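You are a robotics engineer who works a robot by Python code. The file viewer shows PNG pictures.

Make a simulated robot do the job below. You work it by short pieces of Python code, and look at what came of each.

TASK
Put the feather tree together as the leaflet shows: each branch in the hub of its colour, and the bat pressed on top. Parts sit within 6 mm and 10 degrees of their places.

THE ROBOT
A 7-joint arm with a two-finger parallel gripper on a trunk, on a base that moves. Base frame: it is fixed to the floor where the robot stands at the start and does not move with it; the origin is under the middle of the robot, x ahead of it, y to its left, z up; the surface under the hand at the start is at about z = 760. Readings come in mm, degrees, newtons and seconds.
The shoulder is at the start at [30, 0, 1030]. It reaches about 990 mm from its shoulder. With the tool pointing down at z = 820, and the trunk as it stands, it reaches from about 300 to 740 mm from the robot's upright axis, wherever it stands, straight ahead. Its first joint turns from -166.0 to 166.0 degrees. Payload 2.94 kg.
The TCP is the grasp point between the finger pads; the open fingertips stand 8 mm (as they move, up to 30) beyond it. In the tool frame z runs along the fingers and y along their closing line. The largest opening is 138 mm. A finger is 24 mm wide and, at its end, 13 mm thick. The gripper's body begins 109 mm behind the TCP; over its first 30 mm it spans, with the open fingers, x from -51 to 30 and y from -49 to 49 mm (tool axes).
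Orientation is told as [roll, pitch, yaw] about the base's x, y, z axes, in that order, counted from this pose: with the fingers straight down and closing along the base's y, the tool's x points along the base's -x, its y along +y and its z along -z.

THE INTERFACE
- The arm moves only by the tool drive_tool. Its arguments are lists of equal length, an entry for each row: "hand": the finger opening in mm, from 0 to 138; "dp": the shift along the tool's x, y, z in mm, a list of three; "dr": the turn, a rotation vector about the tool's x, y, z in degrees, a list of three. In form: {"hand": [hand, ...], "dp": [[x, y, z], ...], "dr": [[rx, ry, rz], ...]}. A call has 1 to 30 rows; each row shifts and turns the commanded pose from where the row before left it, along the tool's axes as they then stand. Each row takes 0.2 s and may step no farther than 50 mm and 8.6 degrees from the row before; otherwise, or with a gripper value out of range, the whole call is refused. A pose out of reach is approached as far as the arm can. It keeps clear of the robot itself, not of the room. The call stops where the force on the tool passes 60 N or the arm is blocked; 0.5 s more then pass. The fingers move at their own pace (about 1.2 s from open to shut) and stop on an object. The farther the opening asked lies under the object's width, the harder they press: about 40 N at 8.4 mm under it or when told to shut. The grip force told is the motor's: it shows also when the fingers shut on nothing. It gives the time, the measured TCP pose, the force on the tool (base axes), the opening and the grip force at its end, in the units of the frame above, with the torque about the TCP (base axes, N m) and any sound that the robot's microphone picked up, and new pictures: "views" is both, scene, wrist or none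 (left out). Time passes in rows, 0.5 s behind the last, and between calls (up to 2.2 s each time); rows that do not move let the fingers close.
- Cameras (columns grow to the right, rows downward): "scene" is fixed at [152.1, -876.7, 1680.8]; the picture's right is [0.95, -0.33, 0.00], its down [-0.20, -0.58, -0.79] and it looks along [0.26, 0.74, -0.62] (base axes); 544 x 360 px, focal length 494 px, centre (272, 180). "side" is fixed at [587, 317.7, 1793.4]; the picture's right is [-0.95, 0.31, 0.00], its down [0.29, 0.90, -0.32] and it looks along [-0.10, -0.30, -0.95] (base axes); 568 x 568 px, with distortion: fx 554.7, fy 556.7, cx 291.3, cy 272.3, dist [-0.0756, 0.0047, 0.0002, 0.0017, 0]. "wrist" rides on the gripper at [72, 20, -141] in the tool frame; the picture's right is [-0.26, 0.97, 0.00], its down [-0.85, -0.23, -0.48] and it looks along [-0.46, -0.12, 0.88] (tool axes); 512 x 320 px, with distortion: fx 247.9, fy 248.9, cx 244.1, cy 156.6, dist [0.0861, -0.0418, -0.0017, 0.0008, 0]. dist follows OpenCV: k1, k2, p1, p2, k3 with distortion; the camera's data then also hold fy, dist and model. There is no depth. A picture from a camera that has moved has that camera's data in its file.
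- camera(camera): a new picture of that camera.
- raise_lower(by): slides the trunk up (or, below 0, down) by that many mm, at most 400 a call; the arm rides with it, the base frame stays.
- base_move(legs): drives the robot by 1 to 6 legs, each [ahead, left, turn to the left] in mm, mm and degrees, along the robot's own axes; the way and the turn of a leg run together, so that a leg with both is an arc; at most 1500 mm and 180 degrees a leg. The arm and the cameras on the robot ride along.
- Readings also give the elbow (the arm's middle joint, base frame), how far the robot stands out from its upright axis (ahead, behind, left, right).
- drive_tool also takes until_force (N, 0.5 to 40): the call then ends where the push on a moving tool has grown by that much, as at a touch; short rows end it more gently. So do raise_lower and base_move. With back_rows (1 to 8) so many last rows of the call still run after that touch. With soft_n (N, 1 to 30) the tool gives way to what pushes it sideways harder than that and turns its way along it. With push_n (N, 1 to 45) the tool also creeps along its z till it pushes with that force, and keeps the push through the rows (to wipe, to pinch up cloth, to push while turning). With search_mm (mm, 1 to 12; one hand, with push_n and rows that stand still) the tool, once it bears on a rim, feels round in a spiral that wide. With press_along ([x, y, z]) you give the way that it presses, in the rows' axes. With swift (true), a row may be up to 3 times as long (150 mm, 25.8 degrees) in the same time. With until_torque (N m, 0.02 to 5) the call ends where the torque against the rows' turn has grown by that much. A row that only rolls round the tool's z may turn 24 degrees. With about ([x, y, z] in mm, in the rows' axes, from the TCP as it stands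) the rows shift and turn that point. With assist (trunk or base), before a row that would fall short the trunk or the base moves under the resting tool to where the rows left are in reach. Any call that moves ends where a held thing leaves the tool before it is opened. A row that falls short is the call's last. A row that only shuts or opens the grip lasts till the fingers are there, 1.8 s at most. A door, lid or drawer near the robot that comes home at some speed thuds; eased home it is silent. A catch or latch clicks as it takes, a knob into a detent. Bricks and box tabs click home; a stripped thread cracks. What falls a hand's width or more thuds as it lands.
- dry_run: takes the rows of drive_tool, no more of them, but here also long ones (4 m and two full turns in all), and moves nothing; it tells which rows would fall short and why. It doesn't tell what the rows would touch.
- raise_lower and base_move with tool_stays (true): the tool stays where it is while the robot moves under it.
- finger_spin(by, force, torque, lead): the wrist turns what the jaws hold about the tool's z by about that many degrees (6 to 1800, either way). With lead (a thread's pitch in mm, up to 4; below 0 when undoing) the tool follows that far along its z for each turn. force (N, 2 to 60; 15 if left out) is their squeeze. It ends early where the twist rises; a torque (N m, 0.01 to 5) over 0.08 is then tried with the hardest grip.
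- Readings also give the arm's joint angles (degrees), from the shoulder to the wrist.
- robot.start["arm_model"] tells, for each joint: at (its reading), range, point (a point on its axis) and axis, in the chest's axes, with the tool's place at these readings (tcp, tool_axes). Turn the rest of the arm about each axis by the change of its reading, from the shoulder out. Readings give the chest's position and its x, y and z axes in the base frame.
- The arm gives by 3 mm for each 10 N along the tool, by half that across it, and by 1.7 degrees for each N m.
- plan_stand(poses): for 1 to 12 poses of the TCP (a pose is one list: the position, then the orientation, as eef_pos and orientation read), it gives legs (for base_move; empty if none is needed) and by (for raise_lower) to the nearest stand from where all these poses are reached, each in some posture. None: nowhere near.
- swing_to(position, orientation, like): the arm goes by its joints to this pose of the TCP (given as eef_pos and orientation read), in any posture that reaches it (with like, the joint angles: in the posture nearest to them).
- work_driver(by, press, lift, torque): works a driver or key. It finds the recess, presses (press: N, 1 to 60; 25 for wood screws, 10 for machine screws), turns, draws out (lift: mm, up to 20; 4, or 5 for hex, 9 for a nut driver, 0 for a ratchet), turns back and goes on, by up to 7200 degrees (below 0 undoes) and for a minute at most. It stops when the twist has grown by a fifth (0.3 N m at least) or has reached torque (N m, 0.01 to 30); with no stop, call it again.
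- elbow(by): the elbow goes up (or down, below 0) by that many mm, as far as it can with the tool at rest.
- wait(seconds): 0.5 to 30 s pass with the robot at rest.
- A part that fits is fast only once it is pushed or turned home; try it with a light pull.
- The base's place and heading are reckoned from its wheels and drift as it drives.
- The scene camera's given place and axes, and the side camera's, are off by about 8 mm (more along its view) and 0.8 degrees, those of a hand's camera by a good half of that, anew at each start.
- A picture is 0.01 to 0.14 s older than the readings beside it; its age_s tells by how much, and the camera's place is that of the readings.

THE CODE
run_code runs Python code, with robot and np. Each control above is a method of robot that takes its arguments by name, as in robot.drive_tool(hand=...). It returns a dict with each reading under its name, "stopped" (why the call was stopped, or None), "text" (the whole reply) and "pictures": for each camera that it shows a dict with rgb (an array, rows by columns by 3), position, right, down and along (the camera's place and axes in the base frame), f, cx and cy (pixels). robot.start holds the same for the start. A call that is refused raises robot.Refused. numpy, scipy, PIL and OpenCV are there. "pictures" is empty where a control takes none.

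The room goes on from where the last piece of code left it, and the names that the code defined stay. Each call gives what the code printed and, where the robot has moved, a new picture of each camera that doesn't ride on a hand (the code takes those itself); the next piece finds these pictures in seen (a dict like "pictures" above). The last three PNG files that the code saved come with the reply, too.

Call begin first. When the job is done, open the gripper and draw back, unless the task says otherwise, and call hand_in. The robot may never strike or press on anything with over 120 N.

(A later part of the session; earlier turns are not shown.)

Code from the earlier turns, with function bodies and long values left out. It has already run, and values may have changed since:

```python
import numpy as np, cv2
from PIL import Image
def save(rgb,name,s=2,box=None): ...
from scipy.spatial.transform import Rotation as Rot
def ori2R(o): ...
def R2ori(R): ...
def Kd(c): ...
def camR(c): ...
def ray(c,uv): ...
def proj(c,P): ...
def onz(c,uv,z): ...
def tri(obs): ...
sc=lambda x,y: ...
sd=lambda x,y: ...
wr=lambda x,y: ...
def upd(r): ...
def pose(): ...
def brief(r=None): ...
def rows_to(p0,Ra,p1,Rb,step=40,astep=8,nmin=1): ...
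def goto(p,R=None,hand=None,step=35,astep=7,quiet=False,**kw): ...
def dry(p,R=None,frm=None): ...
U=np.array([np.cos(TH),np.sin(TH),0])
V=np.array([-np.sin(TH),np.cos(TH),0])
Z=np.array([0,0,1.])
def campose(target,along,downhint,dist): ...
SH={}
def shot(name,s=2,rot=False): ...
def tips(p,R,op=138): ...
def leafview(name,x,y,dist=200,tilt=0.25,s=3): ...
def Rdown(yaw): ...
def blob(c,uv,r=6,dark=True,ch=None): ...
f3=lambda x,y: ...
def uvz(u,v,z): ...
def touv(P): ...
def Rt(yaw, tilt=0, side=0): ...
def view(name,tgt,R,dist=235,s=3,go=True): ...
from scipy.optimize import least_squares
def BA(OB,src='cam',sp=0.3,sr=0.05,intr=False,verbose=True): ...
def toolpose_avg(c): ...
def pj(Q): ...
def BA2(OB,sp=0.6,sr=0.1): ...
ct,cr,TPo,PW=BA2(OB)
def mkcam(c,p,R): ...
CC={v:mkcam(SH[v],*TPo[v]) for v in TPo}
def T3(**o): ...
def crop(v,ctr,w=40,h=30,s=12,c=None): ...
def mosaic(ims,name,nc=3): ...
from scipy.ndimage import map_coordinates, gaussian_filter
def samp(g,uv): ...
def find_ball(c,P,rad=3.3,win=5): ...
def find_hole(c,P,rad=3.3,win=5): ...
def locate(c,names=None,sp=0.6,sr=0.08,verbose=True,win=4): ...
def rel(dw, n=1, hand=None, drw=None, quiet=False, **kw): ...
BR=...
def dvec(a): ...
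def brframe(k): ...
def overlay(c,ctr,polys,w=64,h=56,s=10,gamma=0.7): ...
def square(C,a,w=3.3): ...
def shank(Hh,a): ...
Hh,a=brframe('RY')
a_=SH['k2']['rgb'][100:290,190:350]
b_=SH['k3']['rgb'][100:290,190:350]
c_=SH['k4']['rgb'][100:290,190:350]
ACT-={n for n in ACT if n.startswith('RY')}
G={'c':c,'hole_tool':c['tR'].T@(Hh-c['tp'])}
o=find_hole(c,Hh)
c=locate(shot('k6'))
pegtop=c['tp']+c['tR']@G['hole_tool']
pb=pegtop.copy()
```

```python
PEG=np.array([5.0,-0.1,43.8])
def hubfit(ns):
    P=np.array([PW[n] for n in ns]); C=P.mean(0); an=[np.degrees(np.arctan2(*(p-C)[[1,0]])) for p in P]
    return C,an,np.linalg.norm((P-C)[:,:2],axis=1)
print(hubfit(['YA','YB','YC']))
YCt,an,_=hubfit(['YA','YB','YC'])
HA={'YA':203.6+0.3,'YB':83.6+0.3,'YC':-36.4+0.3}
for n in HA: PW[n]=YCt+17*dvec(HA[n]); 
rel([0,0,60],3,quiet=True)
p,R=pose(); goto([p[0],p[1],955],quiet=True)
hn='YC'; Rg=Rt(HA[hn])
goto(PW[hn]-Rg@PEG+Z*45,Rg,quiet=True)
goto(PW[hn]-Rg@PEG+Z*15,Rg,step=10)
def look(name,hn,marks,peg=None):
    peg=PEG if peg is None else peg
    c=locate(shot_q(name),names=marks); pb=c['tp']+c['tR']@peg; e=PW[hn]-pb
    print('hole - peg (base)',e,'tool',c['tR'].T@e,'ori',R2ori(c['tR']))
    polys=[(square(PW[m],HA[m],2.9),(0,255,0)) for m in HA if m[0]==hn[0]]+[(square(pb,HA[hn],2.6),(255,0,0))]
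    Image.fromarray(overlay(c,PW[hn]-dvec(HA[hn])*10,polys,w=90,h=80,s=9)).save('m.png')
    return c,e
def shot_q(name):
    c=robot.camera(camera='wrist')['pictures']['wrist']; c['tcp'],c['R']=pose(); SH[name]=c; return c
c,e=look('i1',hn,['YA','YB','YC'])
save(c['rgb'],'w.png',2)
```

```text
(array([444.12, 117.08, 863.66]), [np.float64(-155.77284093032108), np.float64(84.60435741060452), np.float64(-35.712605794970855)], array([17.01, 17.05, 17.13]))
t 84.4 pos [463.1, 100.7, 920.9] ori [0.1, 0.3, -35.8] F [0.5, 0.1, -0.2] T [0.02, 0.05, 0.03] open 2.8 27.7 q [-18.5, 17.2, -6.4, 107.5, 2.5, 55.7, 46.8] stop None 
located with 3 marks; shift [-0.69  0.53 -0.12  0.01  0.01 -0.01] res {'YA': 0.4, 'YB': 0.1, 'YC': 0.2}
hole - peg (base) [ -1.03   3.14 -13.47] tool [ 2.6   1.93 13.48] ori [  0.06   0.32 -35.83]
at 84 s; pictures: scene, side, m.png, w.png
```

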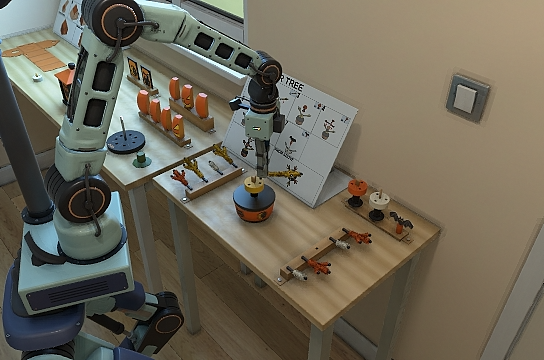

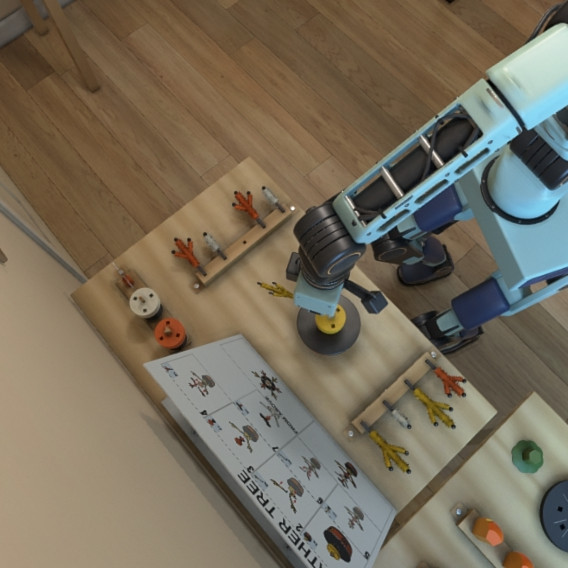

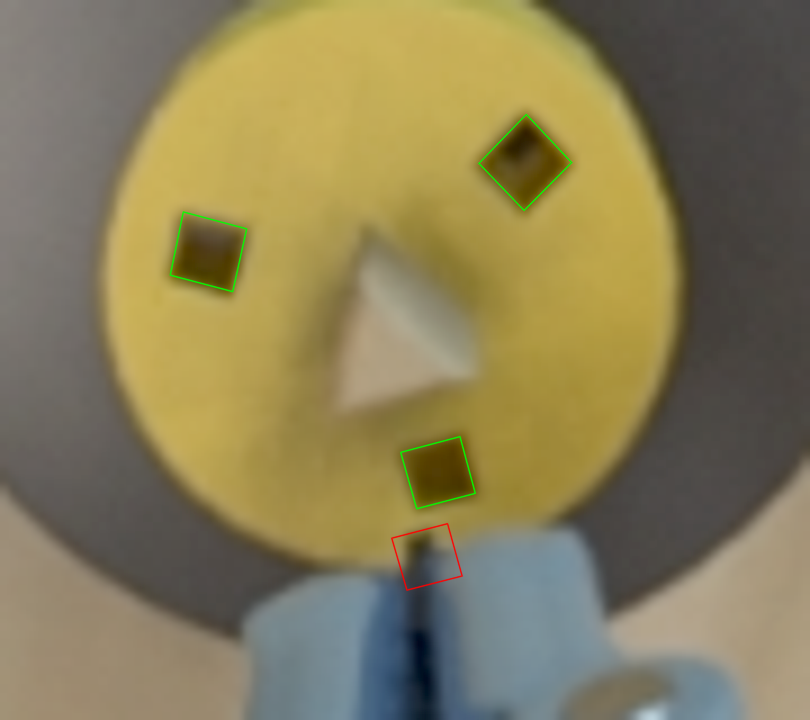

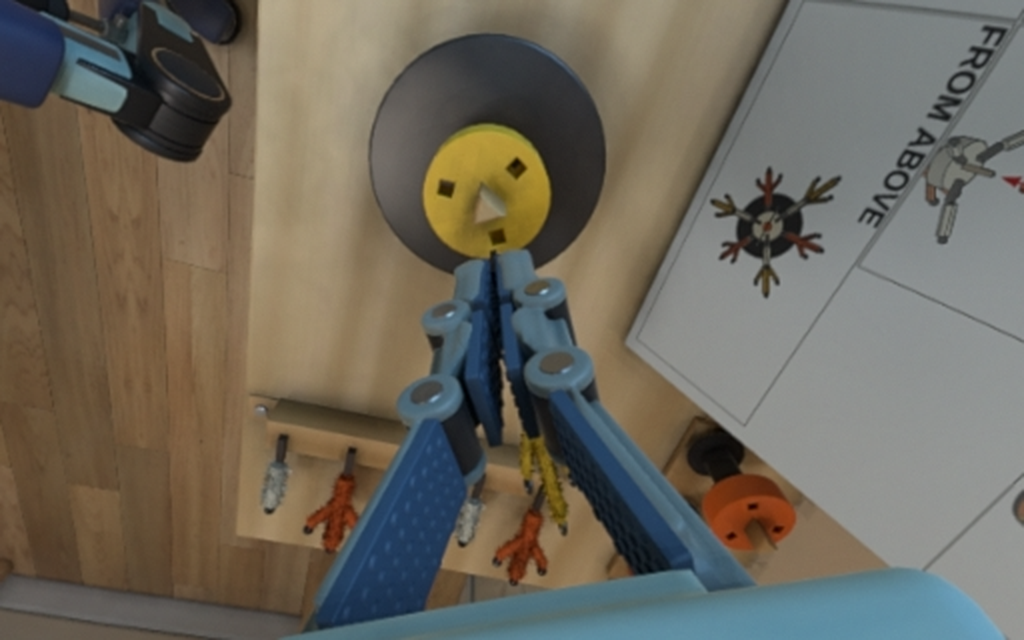

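```python
rel([e[0],e[1],e[2]+5],3,quiet=True); upd(robot.wait(seconds=0.5))
c,e=look('i2',hn,['YA','YB'])
rel([e[0],e[1],e[2]+2.5],2,quiet=True); upd(robot.wait(seconds=0.5))
c,e=look('i3',hn,['YA','YB'])
```

```text
located with 2 marks; shift [-0.45  0.5  -0.2   0.01  0.   -0.01] res {'YA': 0.3, 'YB': 0.1}
hole - peg (base) [ 0.79 -0.42 -5.16] tool [-0.91  0.12  5.16] ori [  0.07   0.3  -35.86]
located with 2 marks; shift [-0.7   0.31 -0.2   0.    0.01 -0.  ] res {'YA': 0.3, 'YB': 0.1}
hole - peg (base) [-0.33 -0.12 -2.62] tool [ 0.18 -0.29  2.63] ori [ -0.     0.3  -35.86]
at 87 s; pictures: scene, side, m.png
```

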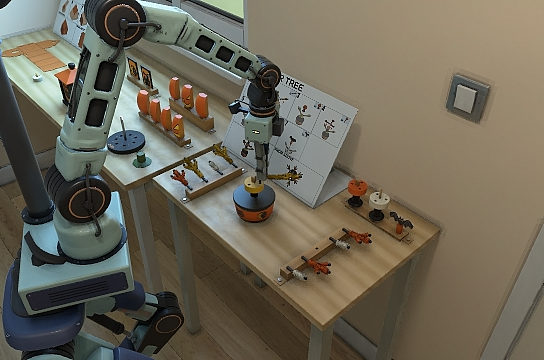

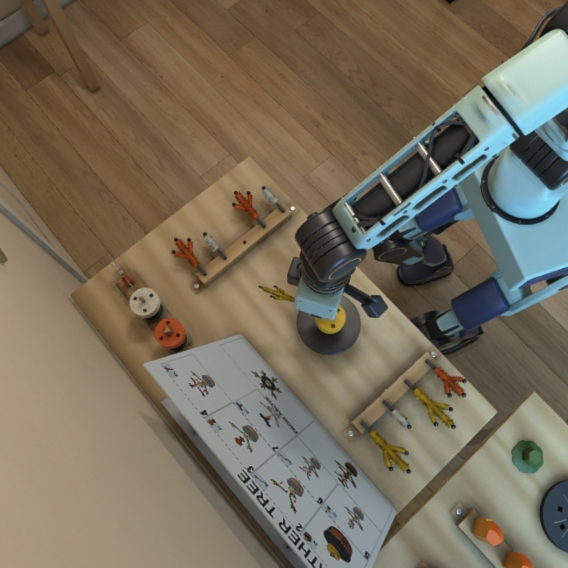

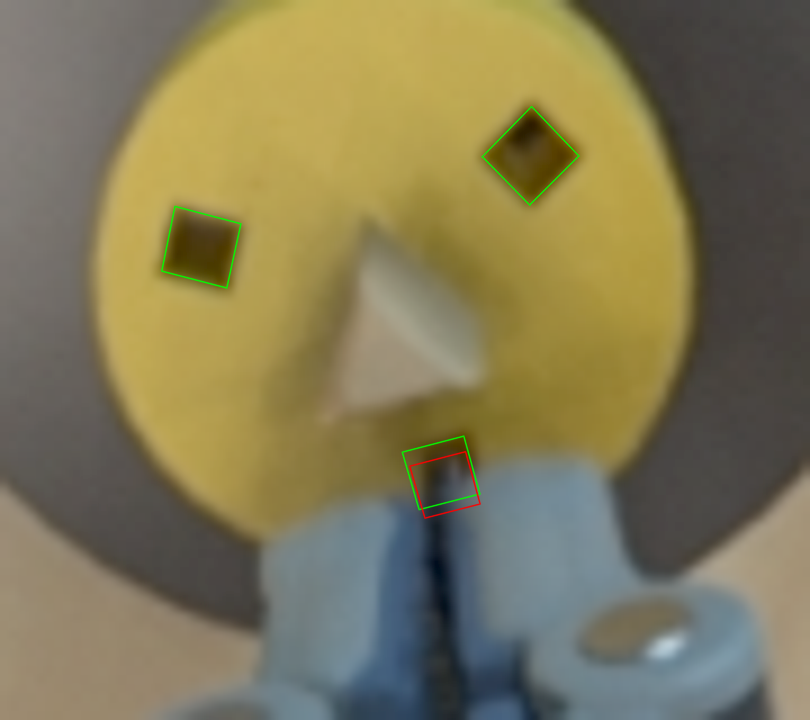

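```python
rel([e[0]*0.7,e[1]*0.7,-0.5],1,quiet=True)
r=rel([0,0,-18],18,until_force=3)
c,e=look('i4',hn,['YA','YB'])
```

```text
t 92.0 pos [463.5, 103.1, 892.7] ori [0.1, 0.2, -35.8] F [1.2, 0.0, 0.1] T [-0.01, -0.08, 0.01] open 2.8 27.5 q [-18.6, 19.5, -6.2, 109.6, 2.8, 51.2, 46.9] stop stopped in row 18: the force on the tool changed by as much as was asked; the commanded pose now lies on the row's line, as far along as the tool got 
located with 2 marks; shift [-0.82  0.64 -0.27  0.01  0.   -0.01] res {'YA': 0.4, 'YB': 0.1}
hole - peg (base) [-0.18  0.43 15.56] tool [  0.45   0.26 -15.56] ori [  0.06   0.2  -35.88]
at 92 s; pictures: scene, side, m.png
```

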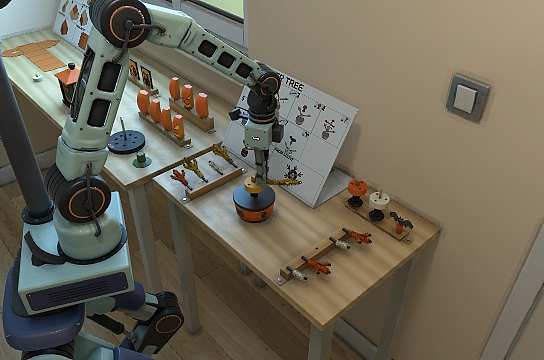

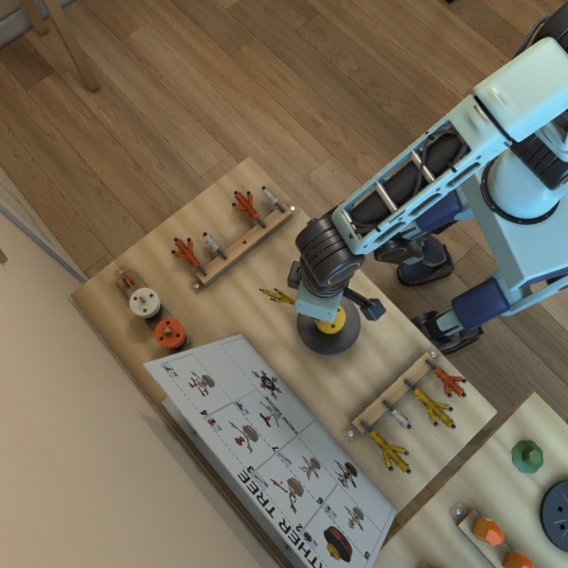

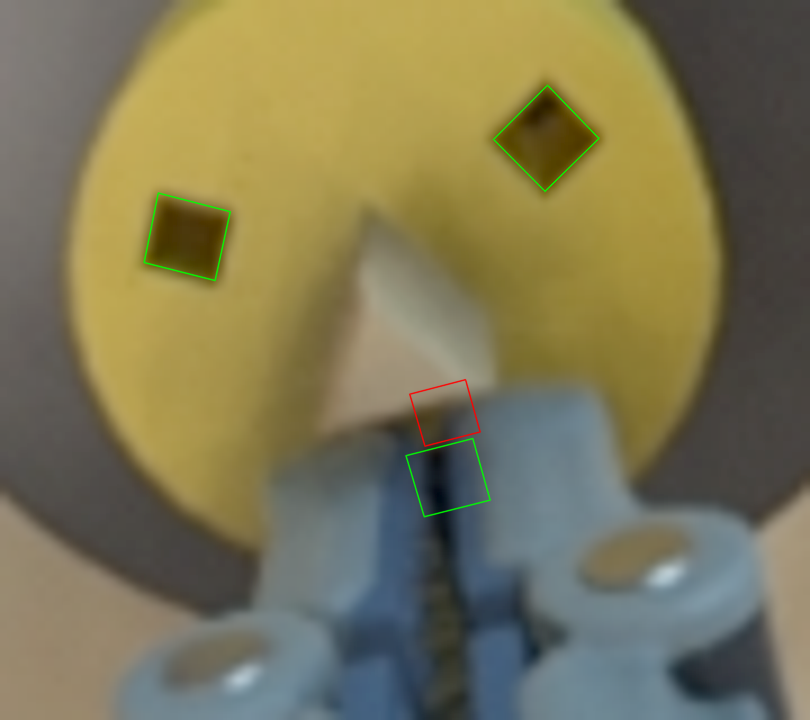

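```python
rel([0,0,0],2,hand=8.5)
rel([0,0,3],2,hand=12,quiet=True)
rel([0,0,45],3,hand=24)
c=locate(shot('i5'),names=['YA','YB'])
def balls(Hh,a,kind):
    L={'Y':[(108.6,0,28.2),(85.5,19,24.5),(85.5,-19,24.5)],'O':[(84.8,0,22.6),(68.3,19,20.7),(68.3,-19,20.7)],'W':[(58.5,0,16.5)]}[kind]
    return [Hh+dvec(a)*x+dvec(a+90)*y+Z*z for x,y,z in L]
for B in balls(PW[hn],HA[hn],'Y'):
    print(proj(c,B),find_ball(c,B,win=7))
```

```text
t 92.5 pos [461.7, 103.5, 892.4] ori [-0.1, 0.2, -35.9] F [0.4, -0.1, 1.5] T [-0.01, 0.0, 0.01] open 8.4 0.0 q [-18.7, 19.3, -6.2, 109.7, 2.7, 51.2, 47.0] stop None 
t 94.3 pos [461.2, 104.2, 941.0] ori [-0.1, 0.2, -35.9] F [-0.3, -0.1, 0.4] T [0.03, -0.03, 0.0] open 24.2 0.1 q [-19.0, 15.4, -6.3, 106.4, 2.1, 58.3, 47.7] stop None 
located with 2 marks; shift [-0.4   0.66 -0.15  0.02  0.01 -0.01] res {'YA': 0.3, 'YB': 0.1}
[[274.69 221.65]] (array([275.25, 222.04]), np.float64(0.4247601590369075))
[[288.14 198.14]] (array([284.46, 205.26]), np.float64(0.3318701059155396))
[[251.08 205.98]] (array([252.37, 206.57]), np.float64(0.546098038095486))
at 94 s; pictures: scene, side, i5.png
```

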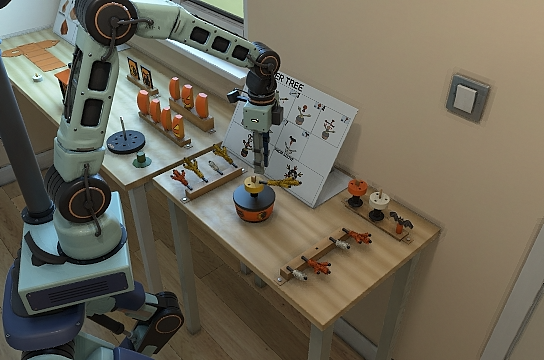

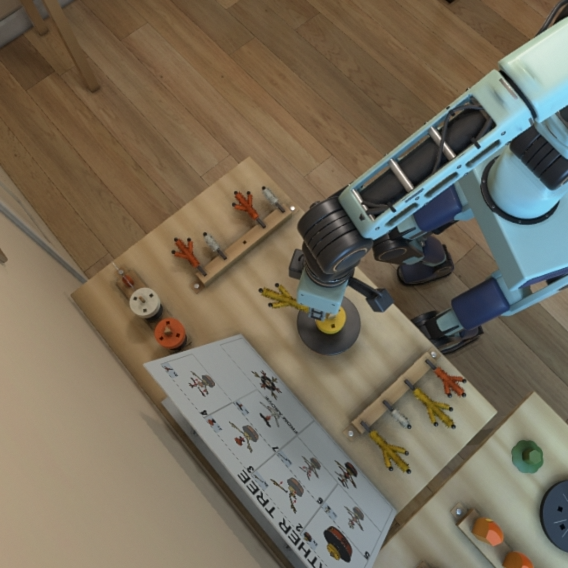

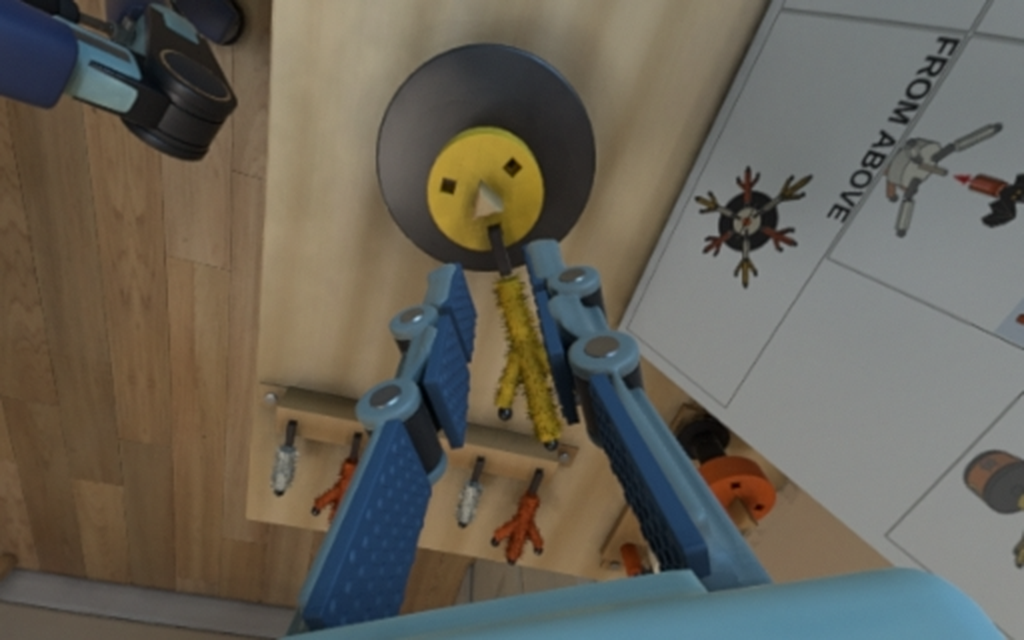

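```python
def rimfit(c,C,Rr=26,fixR=False,span=2.5,angs=None,chan=None):
    img=np.asarray(c['rgb']).astype(float)
    o=np.array(c['position']); away=np.degrees(np.arctan2(C[1]-o[1],C[0]-o[0]))
    an=np.radians(away+(np.arange(-100,101,4) if angs is None else angs))
    cen=np.array(C,float).copy()
    for it in range(2):
        rs=Rr+np.arange(-span,span+.01,0.1)
        P=cen+rs[None,:,None]*np.stack([np.cos(an),np.sin(an),0*an],1)[:,None,:]
        uv=proj(c,P.reshape(-1,3)).reshape(len(an),len(rs),2)
        col=np.stack([samp(img[:,:,k],uv) for k in range(3)],-1)
        col=gaussian_filter(col,(0,3,0),mode='nearest')
        g=np.linalg.norm(np.gradient(col,axis=1),axis=2)*10
        j=g.argmax(1); gm=g.max(1)
        w_=np.clip(g-0.6*gm[:,None],0,None); re=(w_*rs).sum(1)/w_.sum(1)
        blue=((col[:,:,2]-col[:,:,0])>12).any(1)
        ok=(j>3)&(j<len(rs)-4)&(gm>10)&~blue
        A=np.stack([np.cos(an),np.sin(an),np.ones_like(an)],1)[ok]; b=(re-Rr)[ok]
        if fixR: A=A[:,:2]
        s=least_squares(lambda x:A@x-b,np.zeros(A.shape[1]),loss='cauchy',f_scale=0.15)
        cen[:2]+=s.x[:2]
        if not fixR: Rr+=s.x[2]
    return cen,Rr,int((np.abs(s.fun)<0.25).sum()),int(ok.sum())
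for n in ['i1','i2','i3','i4','i5','p0','p1','p2']:
    c=locate(SH[n],names=['YA','YB']+(['YC'] if n in('i1','p0') else []),verbose=False)
    cen,Rr,k,m=rimfit(c,YCt,25.5); print(n,cen-YCt,Rr,k,m, rimfit(c,YCt,25.0,True)[0]-YCt)
```

```text
i1 [ 0.15 -0.12  0.  ] 26.032478039118192 38 39 [-0.07 -1.19  0.  ]
i2 [ 0.2  -0.08  0.  ] 26.057735278207474 32 33 [-0.24 -1.11  0.  ]
i3 [ 0.24 -0.07  0.  ] 26.02486773018805 32 33 [-0.12 -1.11  0.  ]
i4 [ 0.09 -0.02  0.  ] 26.023309774499573 31 33 [-0.28 -1.05  0.  ]
i5 [ 0.17 -0.11  0.  ] 25.953036306817708 46 48 [ 0.07 -1.2   0.  ]
p0 [0.32 0.18 0.  ] 26.095986309573323 32 51 [2.13 0.32 0.  ]
p1 [ 0.11 -0.03  0.  ] 26.039608725813004 35 51 [-0.16 -1.11  0.  ]
p2 [ 0.23 -0.18  0.  ] 25.843283366195895 28 35 [0.96 0.46 0.  ]
at 94 s; pictures: none, as the robot has not moved
```

```python
PW['Q_RY']=uvz(461.0,-302.3,784); ACT.add('Q_RY')
def rackmarks(k): return [n for n in ACT if (n[0]==k[0] or n.startswith('Q_'+k[0]))]
def wait(s=0.5): return upd(robot.wait(seconds=s))
def fixori(c,Rg):
    return np.degrees(Rot.from_matrix(Rg@c['tR'].T).as_rotvec())
def pick_hover(k,off=5.4):
    Hh,a=brframe(k); Rg=Rt(a)
    goto(Hh+dvec(a)*off+Z*(30+60),Rg,hand=14,quiet=True)
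    goto(Hh+dvec(a)*off+Z*(30+16),Rg,quiet=True,step=15); wait()
    c=locate(shot_q(k+'_h'),names=rackmarks(k)); e=Hh+dvec(a)*off+Z*30-c['tp']; print('hover err',touv(e),R2ori(c['tR']))
    return c,e
def pick_down(k,c,e,off=5.4):
    Hh,a=brframe(k); Rg=Rt(a)
    rel([e[0],e[1],e[2]+8],2,quiet=True); wait()
    c=locate(shot_q(k+'_h2'),names=rackmarks(k),verbose=False); e=Hh+dvec(a)*off+Z*30-c['tp']; print('err',touv(e))
    rel([e[0],e[1],e[2]+3],2,quiet=True,until_force=3)
    r=rel([0,0,-5],8,until_force=2,quiet=True); print('touch:',r['stopped'] is not None)
    c=locate(shot_q(k+'_d'),names=rackmarks(k)); e=Hh+dvec(a)*off+Z*30-c['tp']; print('down err',touv(e),R2ori(c['tR']))
    im=overlay(c,Hh+dvec(a)*8,[(square(Hh,a,2.9),(0,255,0)),(shank(Hh,a),(255,0,0))])
    return c,e,im
def pick_close(k,e,im=None):
    global ACT
    Hh,a=brframe(k)
    rel([e[0]*.8,e[1]*.8,0],1,quiet=True,hand=9)
    rel([0,0,0],3,hand=0,quiet=True); wait(); brief()
    ACT-={n for n in ACT if n.startswith(k+'_')}
    c=locate(shot_q(k+'_g'),names=rackmarks(k),verbose=False); g=c
    rel([0,0,30],8,until_force=12); wait()
    c=locate(shot_q(k+'_u'),names=rackmarks(k),verbose=False)
    o=find_hole(c,Hh); Hq=onz(c,o[0],784); print('hole seen at',touv(Hq),o[1])
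    PW['Q_'+k]=Hq; ACT.add('Q_'+k)
    ht=g['tR'].T@(Hq-g['tp']); print('hole in tool at grip',ht)
    peg=np.array([ht[0]-0.1,-0.1,ht[2]+14.3]); pb=c['tp']+c['tR']@peg
    im2=overlay(c,pb+dvec(a)*5,[(square(Hq,a,2.9),(0,255,0)),(square(pb,a,2.6),(255,255,0))])
    Image.fromarray(np.hstack([im,im2]) if im is not None else im2).save('m.png')
    return peg
p,R=pose(); goto([p[0],p[1],975],quiet=True)
goto(uvz(430,20,975),Rt(50),quiet=True)
goto(uvz(417,100,950),Rt(113.6),quiet=True)
k='LY1'
c,e=pick_hover(k)
c,e,im=pick_down(k,c,e)
Image.fromarray(im).save('m.png'); save(c['rgb'],'w.png',2)
```

```text
located with 3 marks; shift [ 0.83  0.07 -0.34  0.   -0.03 -0.  ] res {'LO_m': 0.2, 'LY1_f': 0.2, 'LO_n': 0.2}
hover err [ -0.39   3.13 -14.23] [  0.09   0.   113.47]
err [ 0.16  0.99 -8.72]
touch: True
located with 1 marks; shift [-0.9  -0.51 -0.38 -0.01 -0.    0.02] res {'LY1_f': 0.3}
down err [ 1.42 -0.87 -0.01] [  0.1    0.03 113.47]
at 108 s; pictures: scene, side, m.png, w.png
```

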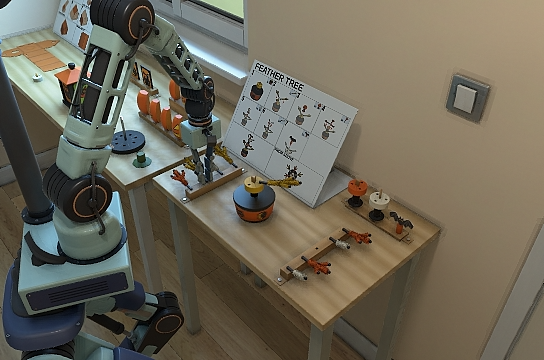

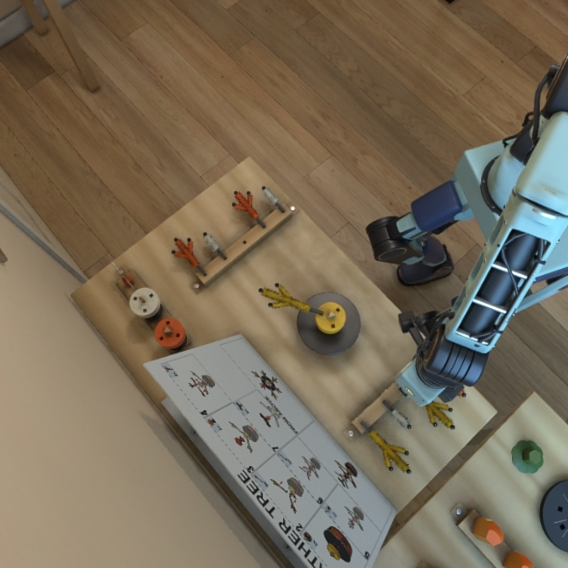

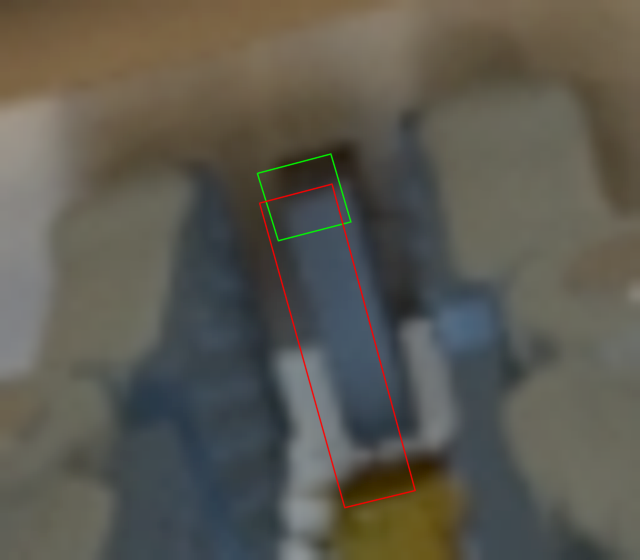

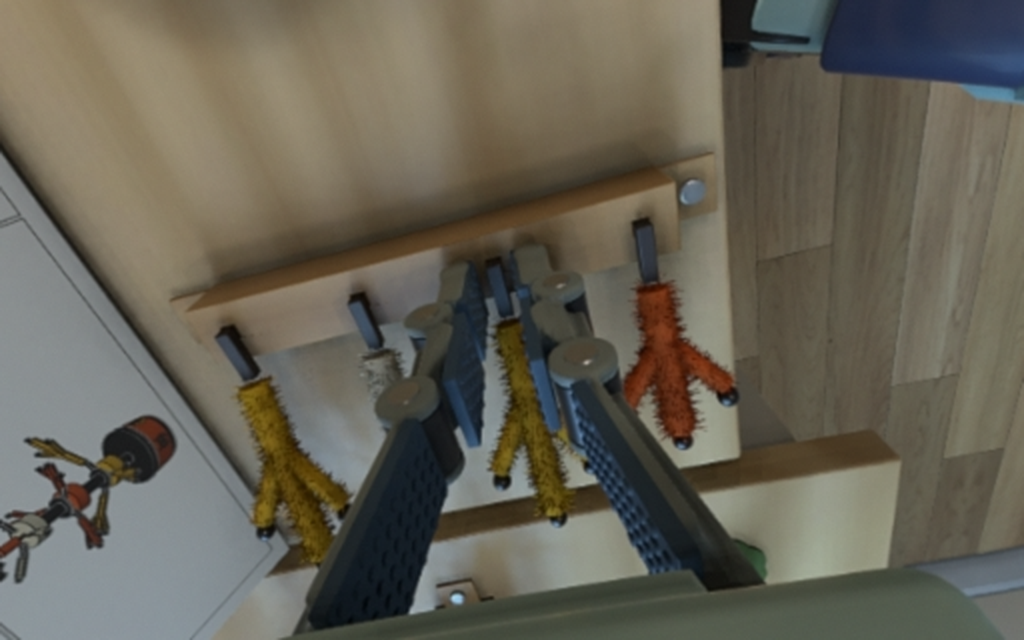

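```python
from scipy.spatial import ConvexHull
def find_shank(c,Hh,a,win=4):
    g=np.asarray(c['rgb']).astype(float)[:,:,0]; lg=np.log(g+15)
    uv=proj(c,Hh)[0]
    if not(15<uv[0]<497 and 15<uv[1]<270): return None
    d=dvec(a);e=dvec(a+90); s=d*np.cos(0.23)+Z*np.sin(0.23); nn=np.cross(s,e)
    b=Hh+Z*2.6
    pts=[b+s*x+e*y+nn*z for x in(-2.5,40) for y in(-2.5,2.5) for z in(-2.5,2.5)]+list(square(Hh,a,2.6))
    q=proj(c,np.array(pts)); hq=q[ConvexHull(q).vertices]
    lim=np.linalg.norm(proj(c,b+s*11+nn*2)[0]-uv); dirn=proj(c,b+s*11+nn*2)[0]-uv; dirn/=lim
    S=[];N=[]
    for i in range(len(hq)):
        p0,p1=hq[i],hq[(i+1)%len(hq)]; L=np.linalg.norm(p1-p0); t=(p1-p0)/L; n=np.array([t[1],-t[0]])
        for x in np.arange(0.25,L,0.5):
            pt=p0+t*x
            if (pt-uv)@dirn<lim: S.append(pt-uv);N.append(n)
    S=np.array(S);N=np.array(N); rear=np.abs(N@dirn)>0.6; W=np.where(rear,0.4/rear.sum(),0.6/(~rear).sum())
    def score(C): return (np.clip(samp(lg,C[...,None,:]+S+N*0.9)-samp(lg,C[...,None,:]+S-N*0.9),-0.3,0.8)*W).sum(-1)
    gx=np.arange(-win,win+.01,0.5); C=uv+np.stack(np.meshgrid(gx,gx),-1); sc_=score(C); b=C.reshape(-1,2)[sc_.argmax()]
    gx=np.arange(-.6,.61,0.05); C=b+np.stack(np.meshgrid(gx,gx),-1); sc_=score(C)
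    w=np.clip(sc_-(sc_.max()-0.01),0,None); return (C*w[...,None]).sum((0,1))/w.sum(),sc_.max()
for k_ in BR:
    Hh,a=brframe(k_); out=[]
    for v in (['a1','a2','p2'] if k_[0]=='L' else ['b1','b2','h3']):
        o=find_shank(CC[v],Hh,a)
        if o and o[1]>0.3: out.append(touv(onz(CC[v],o[0],784))[:2]); 
    print(k_,BR[k_],np.array(out).round(1).tolist())
    PW['S'+k_]=uvz(*np.median(out,0),784)
    if k_!='RY': ACT.add('S'+k_)
def rackmarks(k): return [n for n in ACT if (n[0]==k[0] or n.startswith('Q_'+k[0]) or n.startswith('S'+k[0]))]
def findmark(c0,n,win):
    if n[0]=='S':
        o=find_shank(c0,PW[n],BR[n[1:]][2],win); return o if o and o[1]>0.35 else None
    o=(find_ball if n[0] in 'LR' else find_hole)(c0,PW[n],win=win); return o if o and o[1]>(0.42 if n[0] in 'LR' else 0.47) else None
def locate(c,names=None,sp=1.0,sr=0.08,verbose=True,win=4):
    p,R=toolpose_avg(c); c0=mkcam(c,p,R); obs=[]
    for n in (names or ACT):
        if (PW[n]-c0['position'])@c0['along']<60: continue
        o=findmark(c0,n,win)
        if o: obs.append((n,o[0]))
    if not obs:
        print('no marks'); return c0
    P=np.array([PW[n] for n,_ in obs]); uv=np.array([u for _,u in obs])
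    def f(x): return p+x[:3],Rot.from_rotvec(np.radians(x[3:])).as_matrix()@R
    def err(x):
        pp,RR=f(x); return pj((P-(pp+RR@ct))@(RR@cr))-uv
    x=np.zeros(6);w=np.ones(len(P))
    for it in range(6):
        s=least_squares(lambda x:np.concatenate([(err(x)*w[:,None]).ravel()/0.3,x[:3]/np.array([sp,sp,0.6]),x[3:]/sr]),x); x=s.x
        e=np.linalg.norm(err(x),axis=1); w=1/np.sqrt(1+(e/0.5)**2)
    if verbose: print('located with',len(P),'marks; shift',x,'res',{n:round(float(a),1) for (n,_),a in zip(obs,e)})
    return mkcam(c,*f(x))
def brframe(k): return PW['S'+k].copy(),BR[k][2]
Hh,a=brframe(k)
c=locate(SH[k+'_d'],names=rackmarks(k)); e=Hh+dvec(a)*5.4+Z*30-c['tp']; print('down err',touv(e))
im=overlay(c,Hh+dvec(a)*8,[(square(Hh,a,2.9),(0,255,0)),(shank(Hh,a),(255,0,0))]); Image.fromarray(im).save('m.png')
```

```text
RY (460.3, -301.7, -66.4) [[460.6, -302.4], [461.5, -302.5], [460.7, -302.4]]
RW1 (360.6, -301.5, -66.4) [[360.6, -302.3], [361.4, -302.0]]
RO1 (410.5, -301.6, -66.4) [[410.7, -302.5], [411.3, -302.2]]
RW2 (510.3, -301.9, -66.4) [[510.5, -302.4], [511.6, -302.9], [510.8, -302.5]]
RO2 (560.3, -302, -66.4) [[560.5, -302.7], [561.7, -303.2], [560.6, -302.7]]
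LO (361.7, 99.2, 113.6) [[361.3, 99.2], [361.7, 98.7], [361.0, 98.1]]
LY1 (416.7, 99.1, 113.6) [[415.9, 99.2], [416.8, 98.7], [415.9, 97.9]]
LW (471.5, 99, 113.6) [[470.8, 99.0], [472.1, 98.7], [470.9, 98.1]]
LY2 (526.4, 98.9, 113.6) [[525.9, 98.9], [527.3, 98.7], [525.9, 97.9]]
located with 6 marks; shift [-0.07  0.28 -0.57  0.   -0.03  0.02] res {'SLO': 0.0, 'LY2_f': 0.7, 'SLY2': 0.3, 'SLW': 0.1, 'LO_m': 0.8, 'LY1_f': 1.5}
down err [-0.44 -1.62  0.18]
at 108 s; pictures: m.png
```

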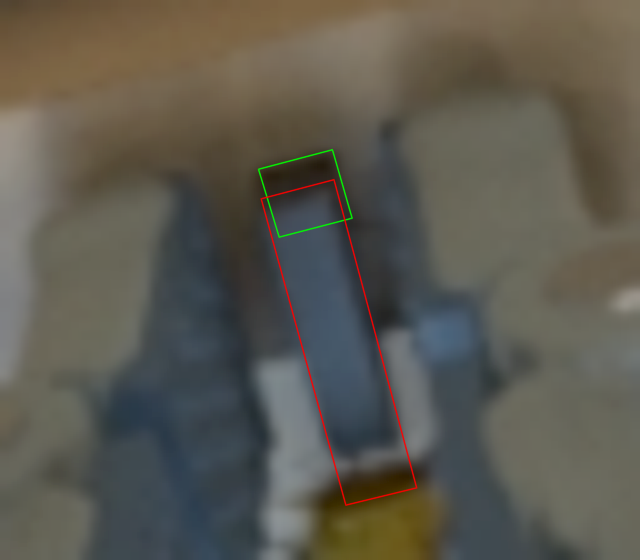

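```python
ACT.discard('S'+k)
PEG=pick_close(k,e,im); print(PEG)
```

```text
t 110.5 pos [341.1, 260.4, 812.5] ori [-0.2, 0.2, 113.6] F [0.8, -2.4, -0.1] T [-0.03, -0.04, 0.02] open 2.5 36.3 q [-26.4, 23.4, 16.0, 121.2, -11.2, 36.6, -63.4] stop None 
t 112.5 pos [340.1, 262.2, 845.0] ori [-0.2, 0.1, 113.7] F [-0.3, 0.0, 0.0] T [0.01, 0.01, 0.02] open 2.5 36.9 q [-25.1, 19.8, 17.5, 120.2, -9.2, 41.0, -65.1] stop None 
hole seen at [416.45  99.71 784.  ] 0.5935503846839151
hole in tool at grip [ 3.06  0.04 29.33]
[ 2.96 -0.1  43.63]
at 113 s; pictures: scene, side, m.png
```

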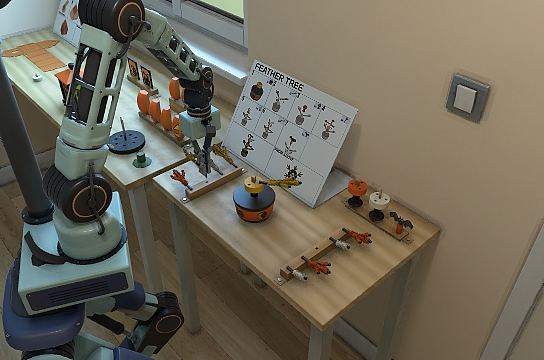

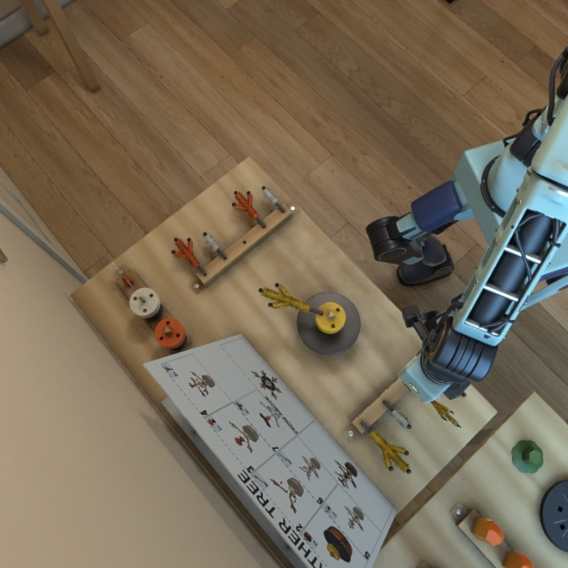

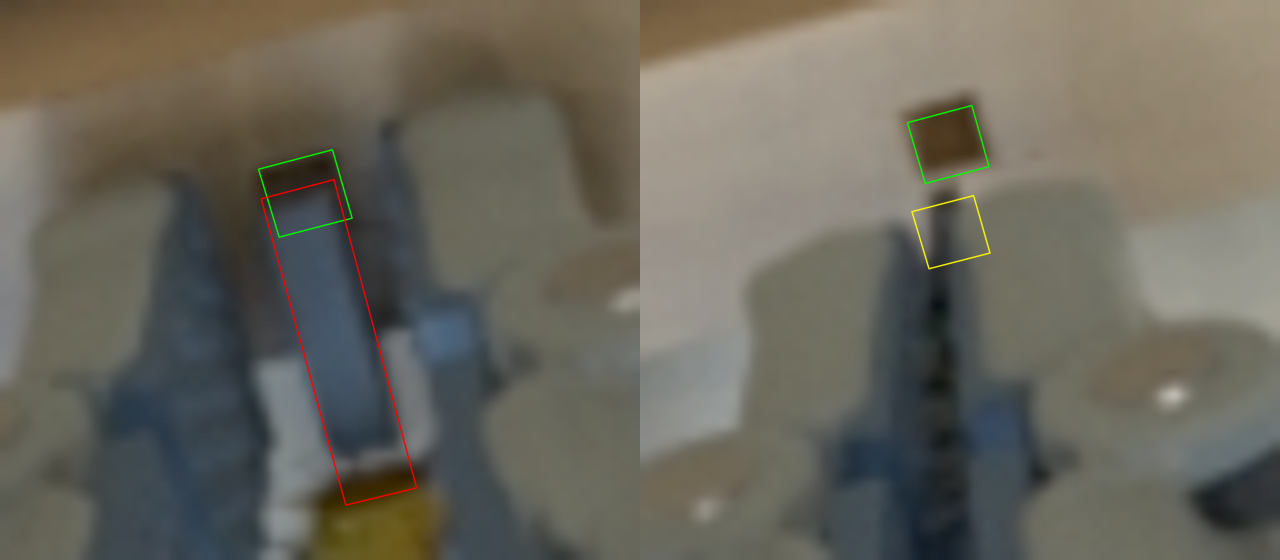

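```python
def pegedge(c,z=43.8,show=False):
    g=np.asarray(c['rgb']).astype(float)[:,:,0]
    xs=np.arange(2,12,0.1); ys=np.arange(-1.6,1.61,0.1)
    P=np.stack([*np.meshgrid(xs,ys,indexing='ij'),np.full((len(xs),len(ys)),z)],-1)
    I=samp(g,pj((P.reshape(-1,3)-ct)@cr).reshape(len(xs),len(ys),2))
    prof=I[:,8:24].mean(1); gr=np.gradient(gaussian_filter(prof,2)); j=gr.argmax()
    w=np.clip(gr-0.6*gr[j],0,None)*(np.abs(xs-xs[j])<1.5); xe=(w*xs).sum()/w.sum()
    jj=np.argmin(np.abs(xs-(xe-1.0))); 
    return round(xe,2),round(ys[I[jj-3:jj+3].mean(0).argmin()],2),round(prof[j+8 if j+8<len(xs) else -1]-prof[max(j-8,0)])
for n in ['k5','k6','i1','LY1_u']: print(n,pegedge(SH[n]))
PW['Q_LY1']=uvz(416.3,99.1,784)
rel([0,0,30],2,quiet=True); wait(); c=shot_q('x'); print(pegedge(c))
ims=[cv2.resize(SH[n]['rgb'][112:142,232:262],None,fx=14,fy=14,interpolation=cv2.INTER_CUBIC) for n in ['k5','LY1_u','x']]
mosaic(ims,'m.png')
Rg=Rt(HA['YA']); p,R=pose()
dry([p[0],p[1],975])
pa=PW['YA']-Rg@PEG+Z*45
dry(pa,Rg,frm=(p,R))
```

```text
k5 (np.float64(7.46), np.float64(-0.5), 41)
k6 (np.float64(7.55), np.float64(-0.5), 31)
i1 (np.float64(7.45), np.float64(-0.5), 72)
LY1_u (np.float64(6.6), np.float64(0.1), 44)
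(np.float64(6.86), np.float64(0.2), 57)
every row is in reach
every row is in reach
at 114 s; pictures: scene, side, m.png
```

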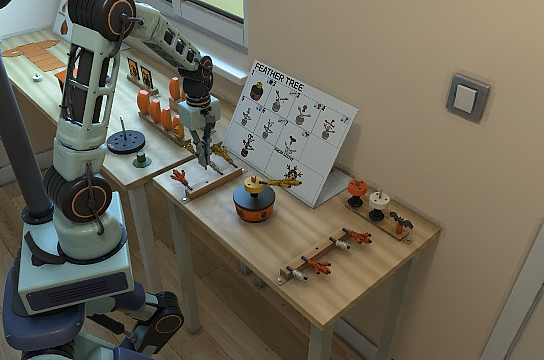

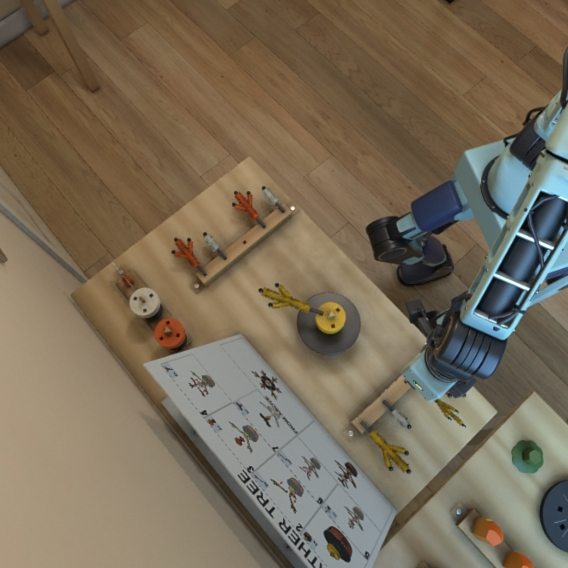

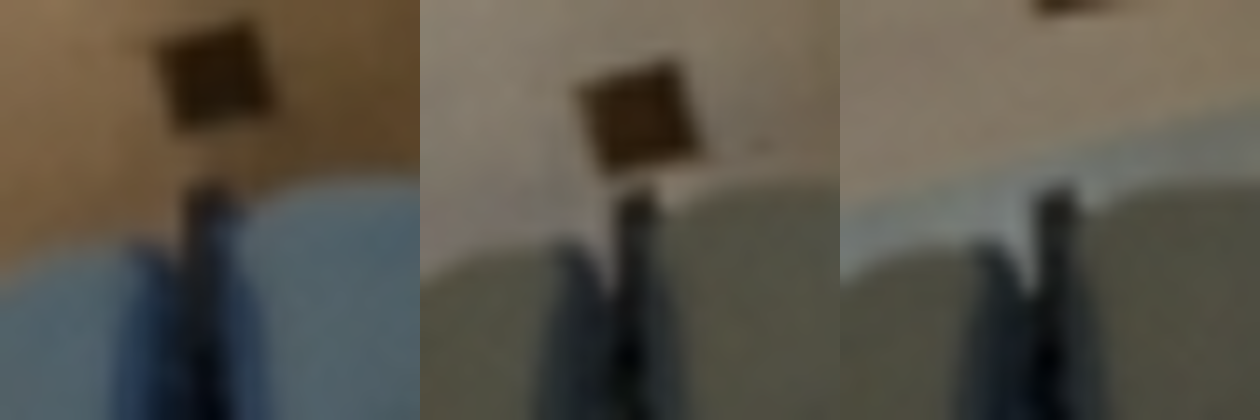

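```python
PEG=np.array([4.4,0.4,43.7])
HUB={'Y':YCt.copy()}
def hubloc(c,hub,free,verbose=True):
    # pose from readings, shifted so that the hub's rim and free holes lie where they are on record
    p,R=toolpose_avg(c); c0=mkcam(c,p,R); C=HUB[hub]; est=[]
    cen,Rr,kk,m=rimfit(c0,C,26.0,True,span=3)
    cen,Rr2,kk,m=rimfit(c0,cen,26.0,True,span=1.5)
    if kk>=12: est.append(cen-C)
    hs={}
    for n in free:
        o=find_hole(c0,PW[n]+(cen-C),win=2)
        if o and o[1]>0.45: hs[n]=onz(c0,o[0],C[2])-PW[n]
    if verbose: print('rim',(cen-C)[:2],kk,m,'holes',{n:v[:2] for n,v in hs.items()})
    if hs: est.append(np.mean(list(hs.values()),0))
    d=np.mean(est,0)
    return mkcam(c,p-d,R)
def look(name,hn,free,peg=None,img=True):
    peg=PEG if peg is None else peg
    c=hubloc(shot_q(name),hn[0],free); pb=c['tp']+c['tR']@peg; e=PW[hn]-pb
    print(name,'hole - peg (base)',e,'tool',c['tR'].T@e,'ori',R2ori(c['tR']))
    th=np.linspace(0,2*np.pi,60); rim=HUB[hn[0]]+26*np.stack([np.cos(th),np.sin(th),0*th],1)
    polys=[(square(PW[m],HA[m],2.9),(0,255,0)) for m in HA if m[0]==hn[0]]+[(square(pb,HA[hn],2.5),(255,0,0)),(rim,(0,255,255))]
    if img: Image.fromarray(overlay(c,PW[hn]-dvec(HA[hn])*12,polys,w=90,h=90,s=8)).save('m.png')
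    return c,e
def align(hn,free,tag):
    wait()
    c,e=look(tag+'_1',hn,free+[hn]); 
    rel([e[0],e[1],e[2]+5.5],3,quiet=True,drw=fixori(c,Rt(HA[hn]))*[1,1,1]); wait()
    c,e=look(tag+'_2',hn,free)
    for i in range(4):
        rel([e[0]*.8,e[1]*.8,max(e[2]+2.8,-3)],1,quiet=True); wait()
        c,e=look(tag+'_3',hn,free)
        if np.hypot(e[0],e[1])<0.3: break
    return c,e
p,R=pose(); goto([p[0],p[1],975],quiet=True)
hn='YA'; Rg=Rt(HA[hn])
goto(PW[hn]-Rg@PEG+Z*65,Rg)
goto(PW[hn]-Rg@PEG+Z*17,Rg,step=12)
c,e=align(hn,['YB'],'ya')
```

```text
t 118.7 pos [422.3, 109.7, 972.4] ori [0.0, -0.1, -156.3] F [0.0, 0.8, 0.3] T [-0.03, 0.0, -0.01] open 2.5 36.8 q [42.4, 17.1, 67.4, 110.7, -17.6, 63.7, -171.7] stop None 
t 120.1 pos [424.5, 108.8, 923.4] ori [-0.1, 0.0, -155.9] F [0.1, 0.6, -0.4] T [0.02, -0.03, 0.0] open 2.5 36.4 q [41.2, 25.5, 68.9, 114.4, -27.8, 59.1, -163.4] stop None 
rim [-0.41 -0.87] 37 42 holes {'YB': array([-0.64, -1.14]), 'YA': array([-2.02, -1.32])}
ya_1 hole - peg (base) [ -0.42  -0.31 -15.23] tool [-0.49  0.13 15.23] ori [  -0.08   -0.07 -155.66]
rim [ 0.14 -0.76] 35 35 holes {'YB': array([-0.08, -1.  ])}
ya_2 hole - peg (base) [ 1.06 -0.12 -6.47] tool [0.93 0.54 6.47] ori [  -0.04   -0.1  -156.21]
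rim [-0.34 -0.96] 32 32 holes {'YB': array([-0.34, -1.03])}
ya_3 hole - peg (base) [-0.44  0.24 -4.61] tool [-0.3  -0.39  4.61] ori [   0.02    0.   -156.15]
rim [-0.18 -0.46] 32 33 holes {'YB': array([-0.34, -0.64])}
ya_3 hole - peg (base) [ 0.37  0.24 -2.14] tool [ 0.44 -0.07  2.14] ori [  -0.01   -0.07 -156.17]
rim [-0.31 -1.61] 31 33 holes {'YB': array([-0.48, -1.8 ])}
ya_3 hole - peg (base) [ 0.37  0.23 -3.14] tool [ 0.43 -0.06  3.14] ori [   0.01    0.02 -156.17]
rim [-0.32 -1.61] 30 33 holes {'YB': array([-0.48, -1.81])}
ya_3 hole - peg (base) [ 0.41  0.23 -3.09] tool [ 0.47 -0.05  3.09] ori [   0.01   -0.04 -156.17]
at 126 s; pictures: scene, side, m.png
```

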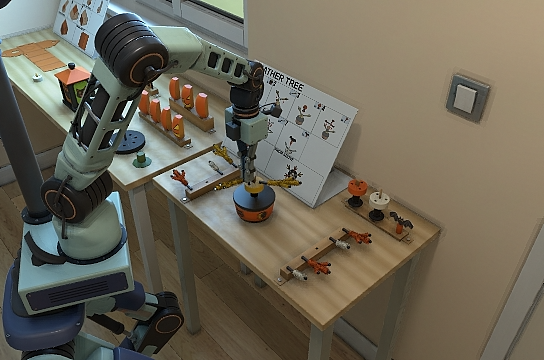

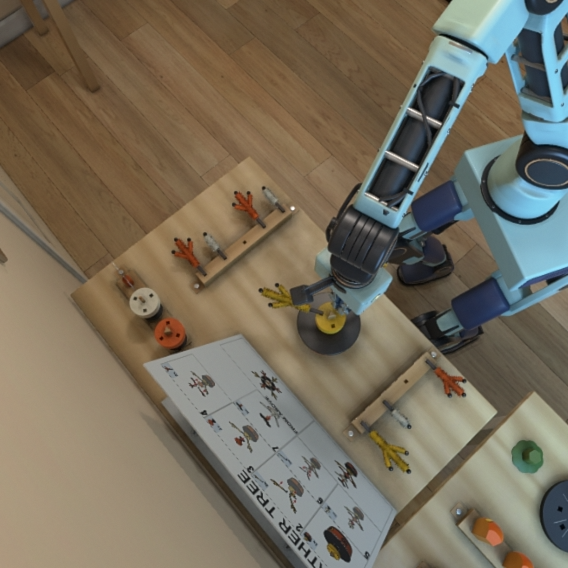

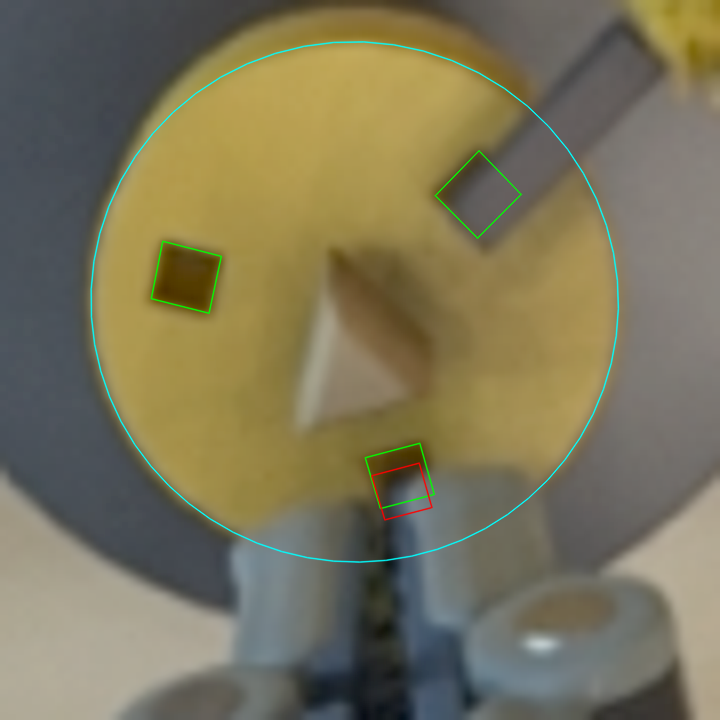

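```python
def insert(hn,free,tag,back=(0,0)):
    rel([back[0],back[1],-0.5],1,quiet=True)
    r=rel([0,0,-20],20,until_force=3)
    return look(tag+'_in',hn,free)
c,e=insert(hn,['YB'],'ya',back=(-0.3,-0.2))
```

```text
t 130.9 pos [424.0, 109.0, 893.2] ori [0.0, 0.0, -156.1] F [1.5, 0.2, 0.8] T [-0.02, -0.04, 0.0] open 2.5 36.6 q [38.1, 28.0, 65.3, 116.6, -31.2, 55.2, -160.3] stop stopped in row 20: the force on the tool changed by as much as was asked; the commanded pose now lies on the row's line, as far along as the tool got 
rim [-0.23 -1.53] 34 40 holes {'YB': array([-0.5 , -1.78])}
ya_in hole - peg (base) [-0.55 -0.33 14.47] tool [ -0.65   0.07 -14.47] ori [  -0.04   -0.05 -156.2 ]
at 131 s; pictures: scene, side, m.png
```

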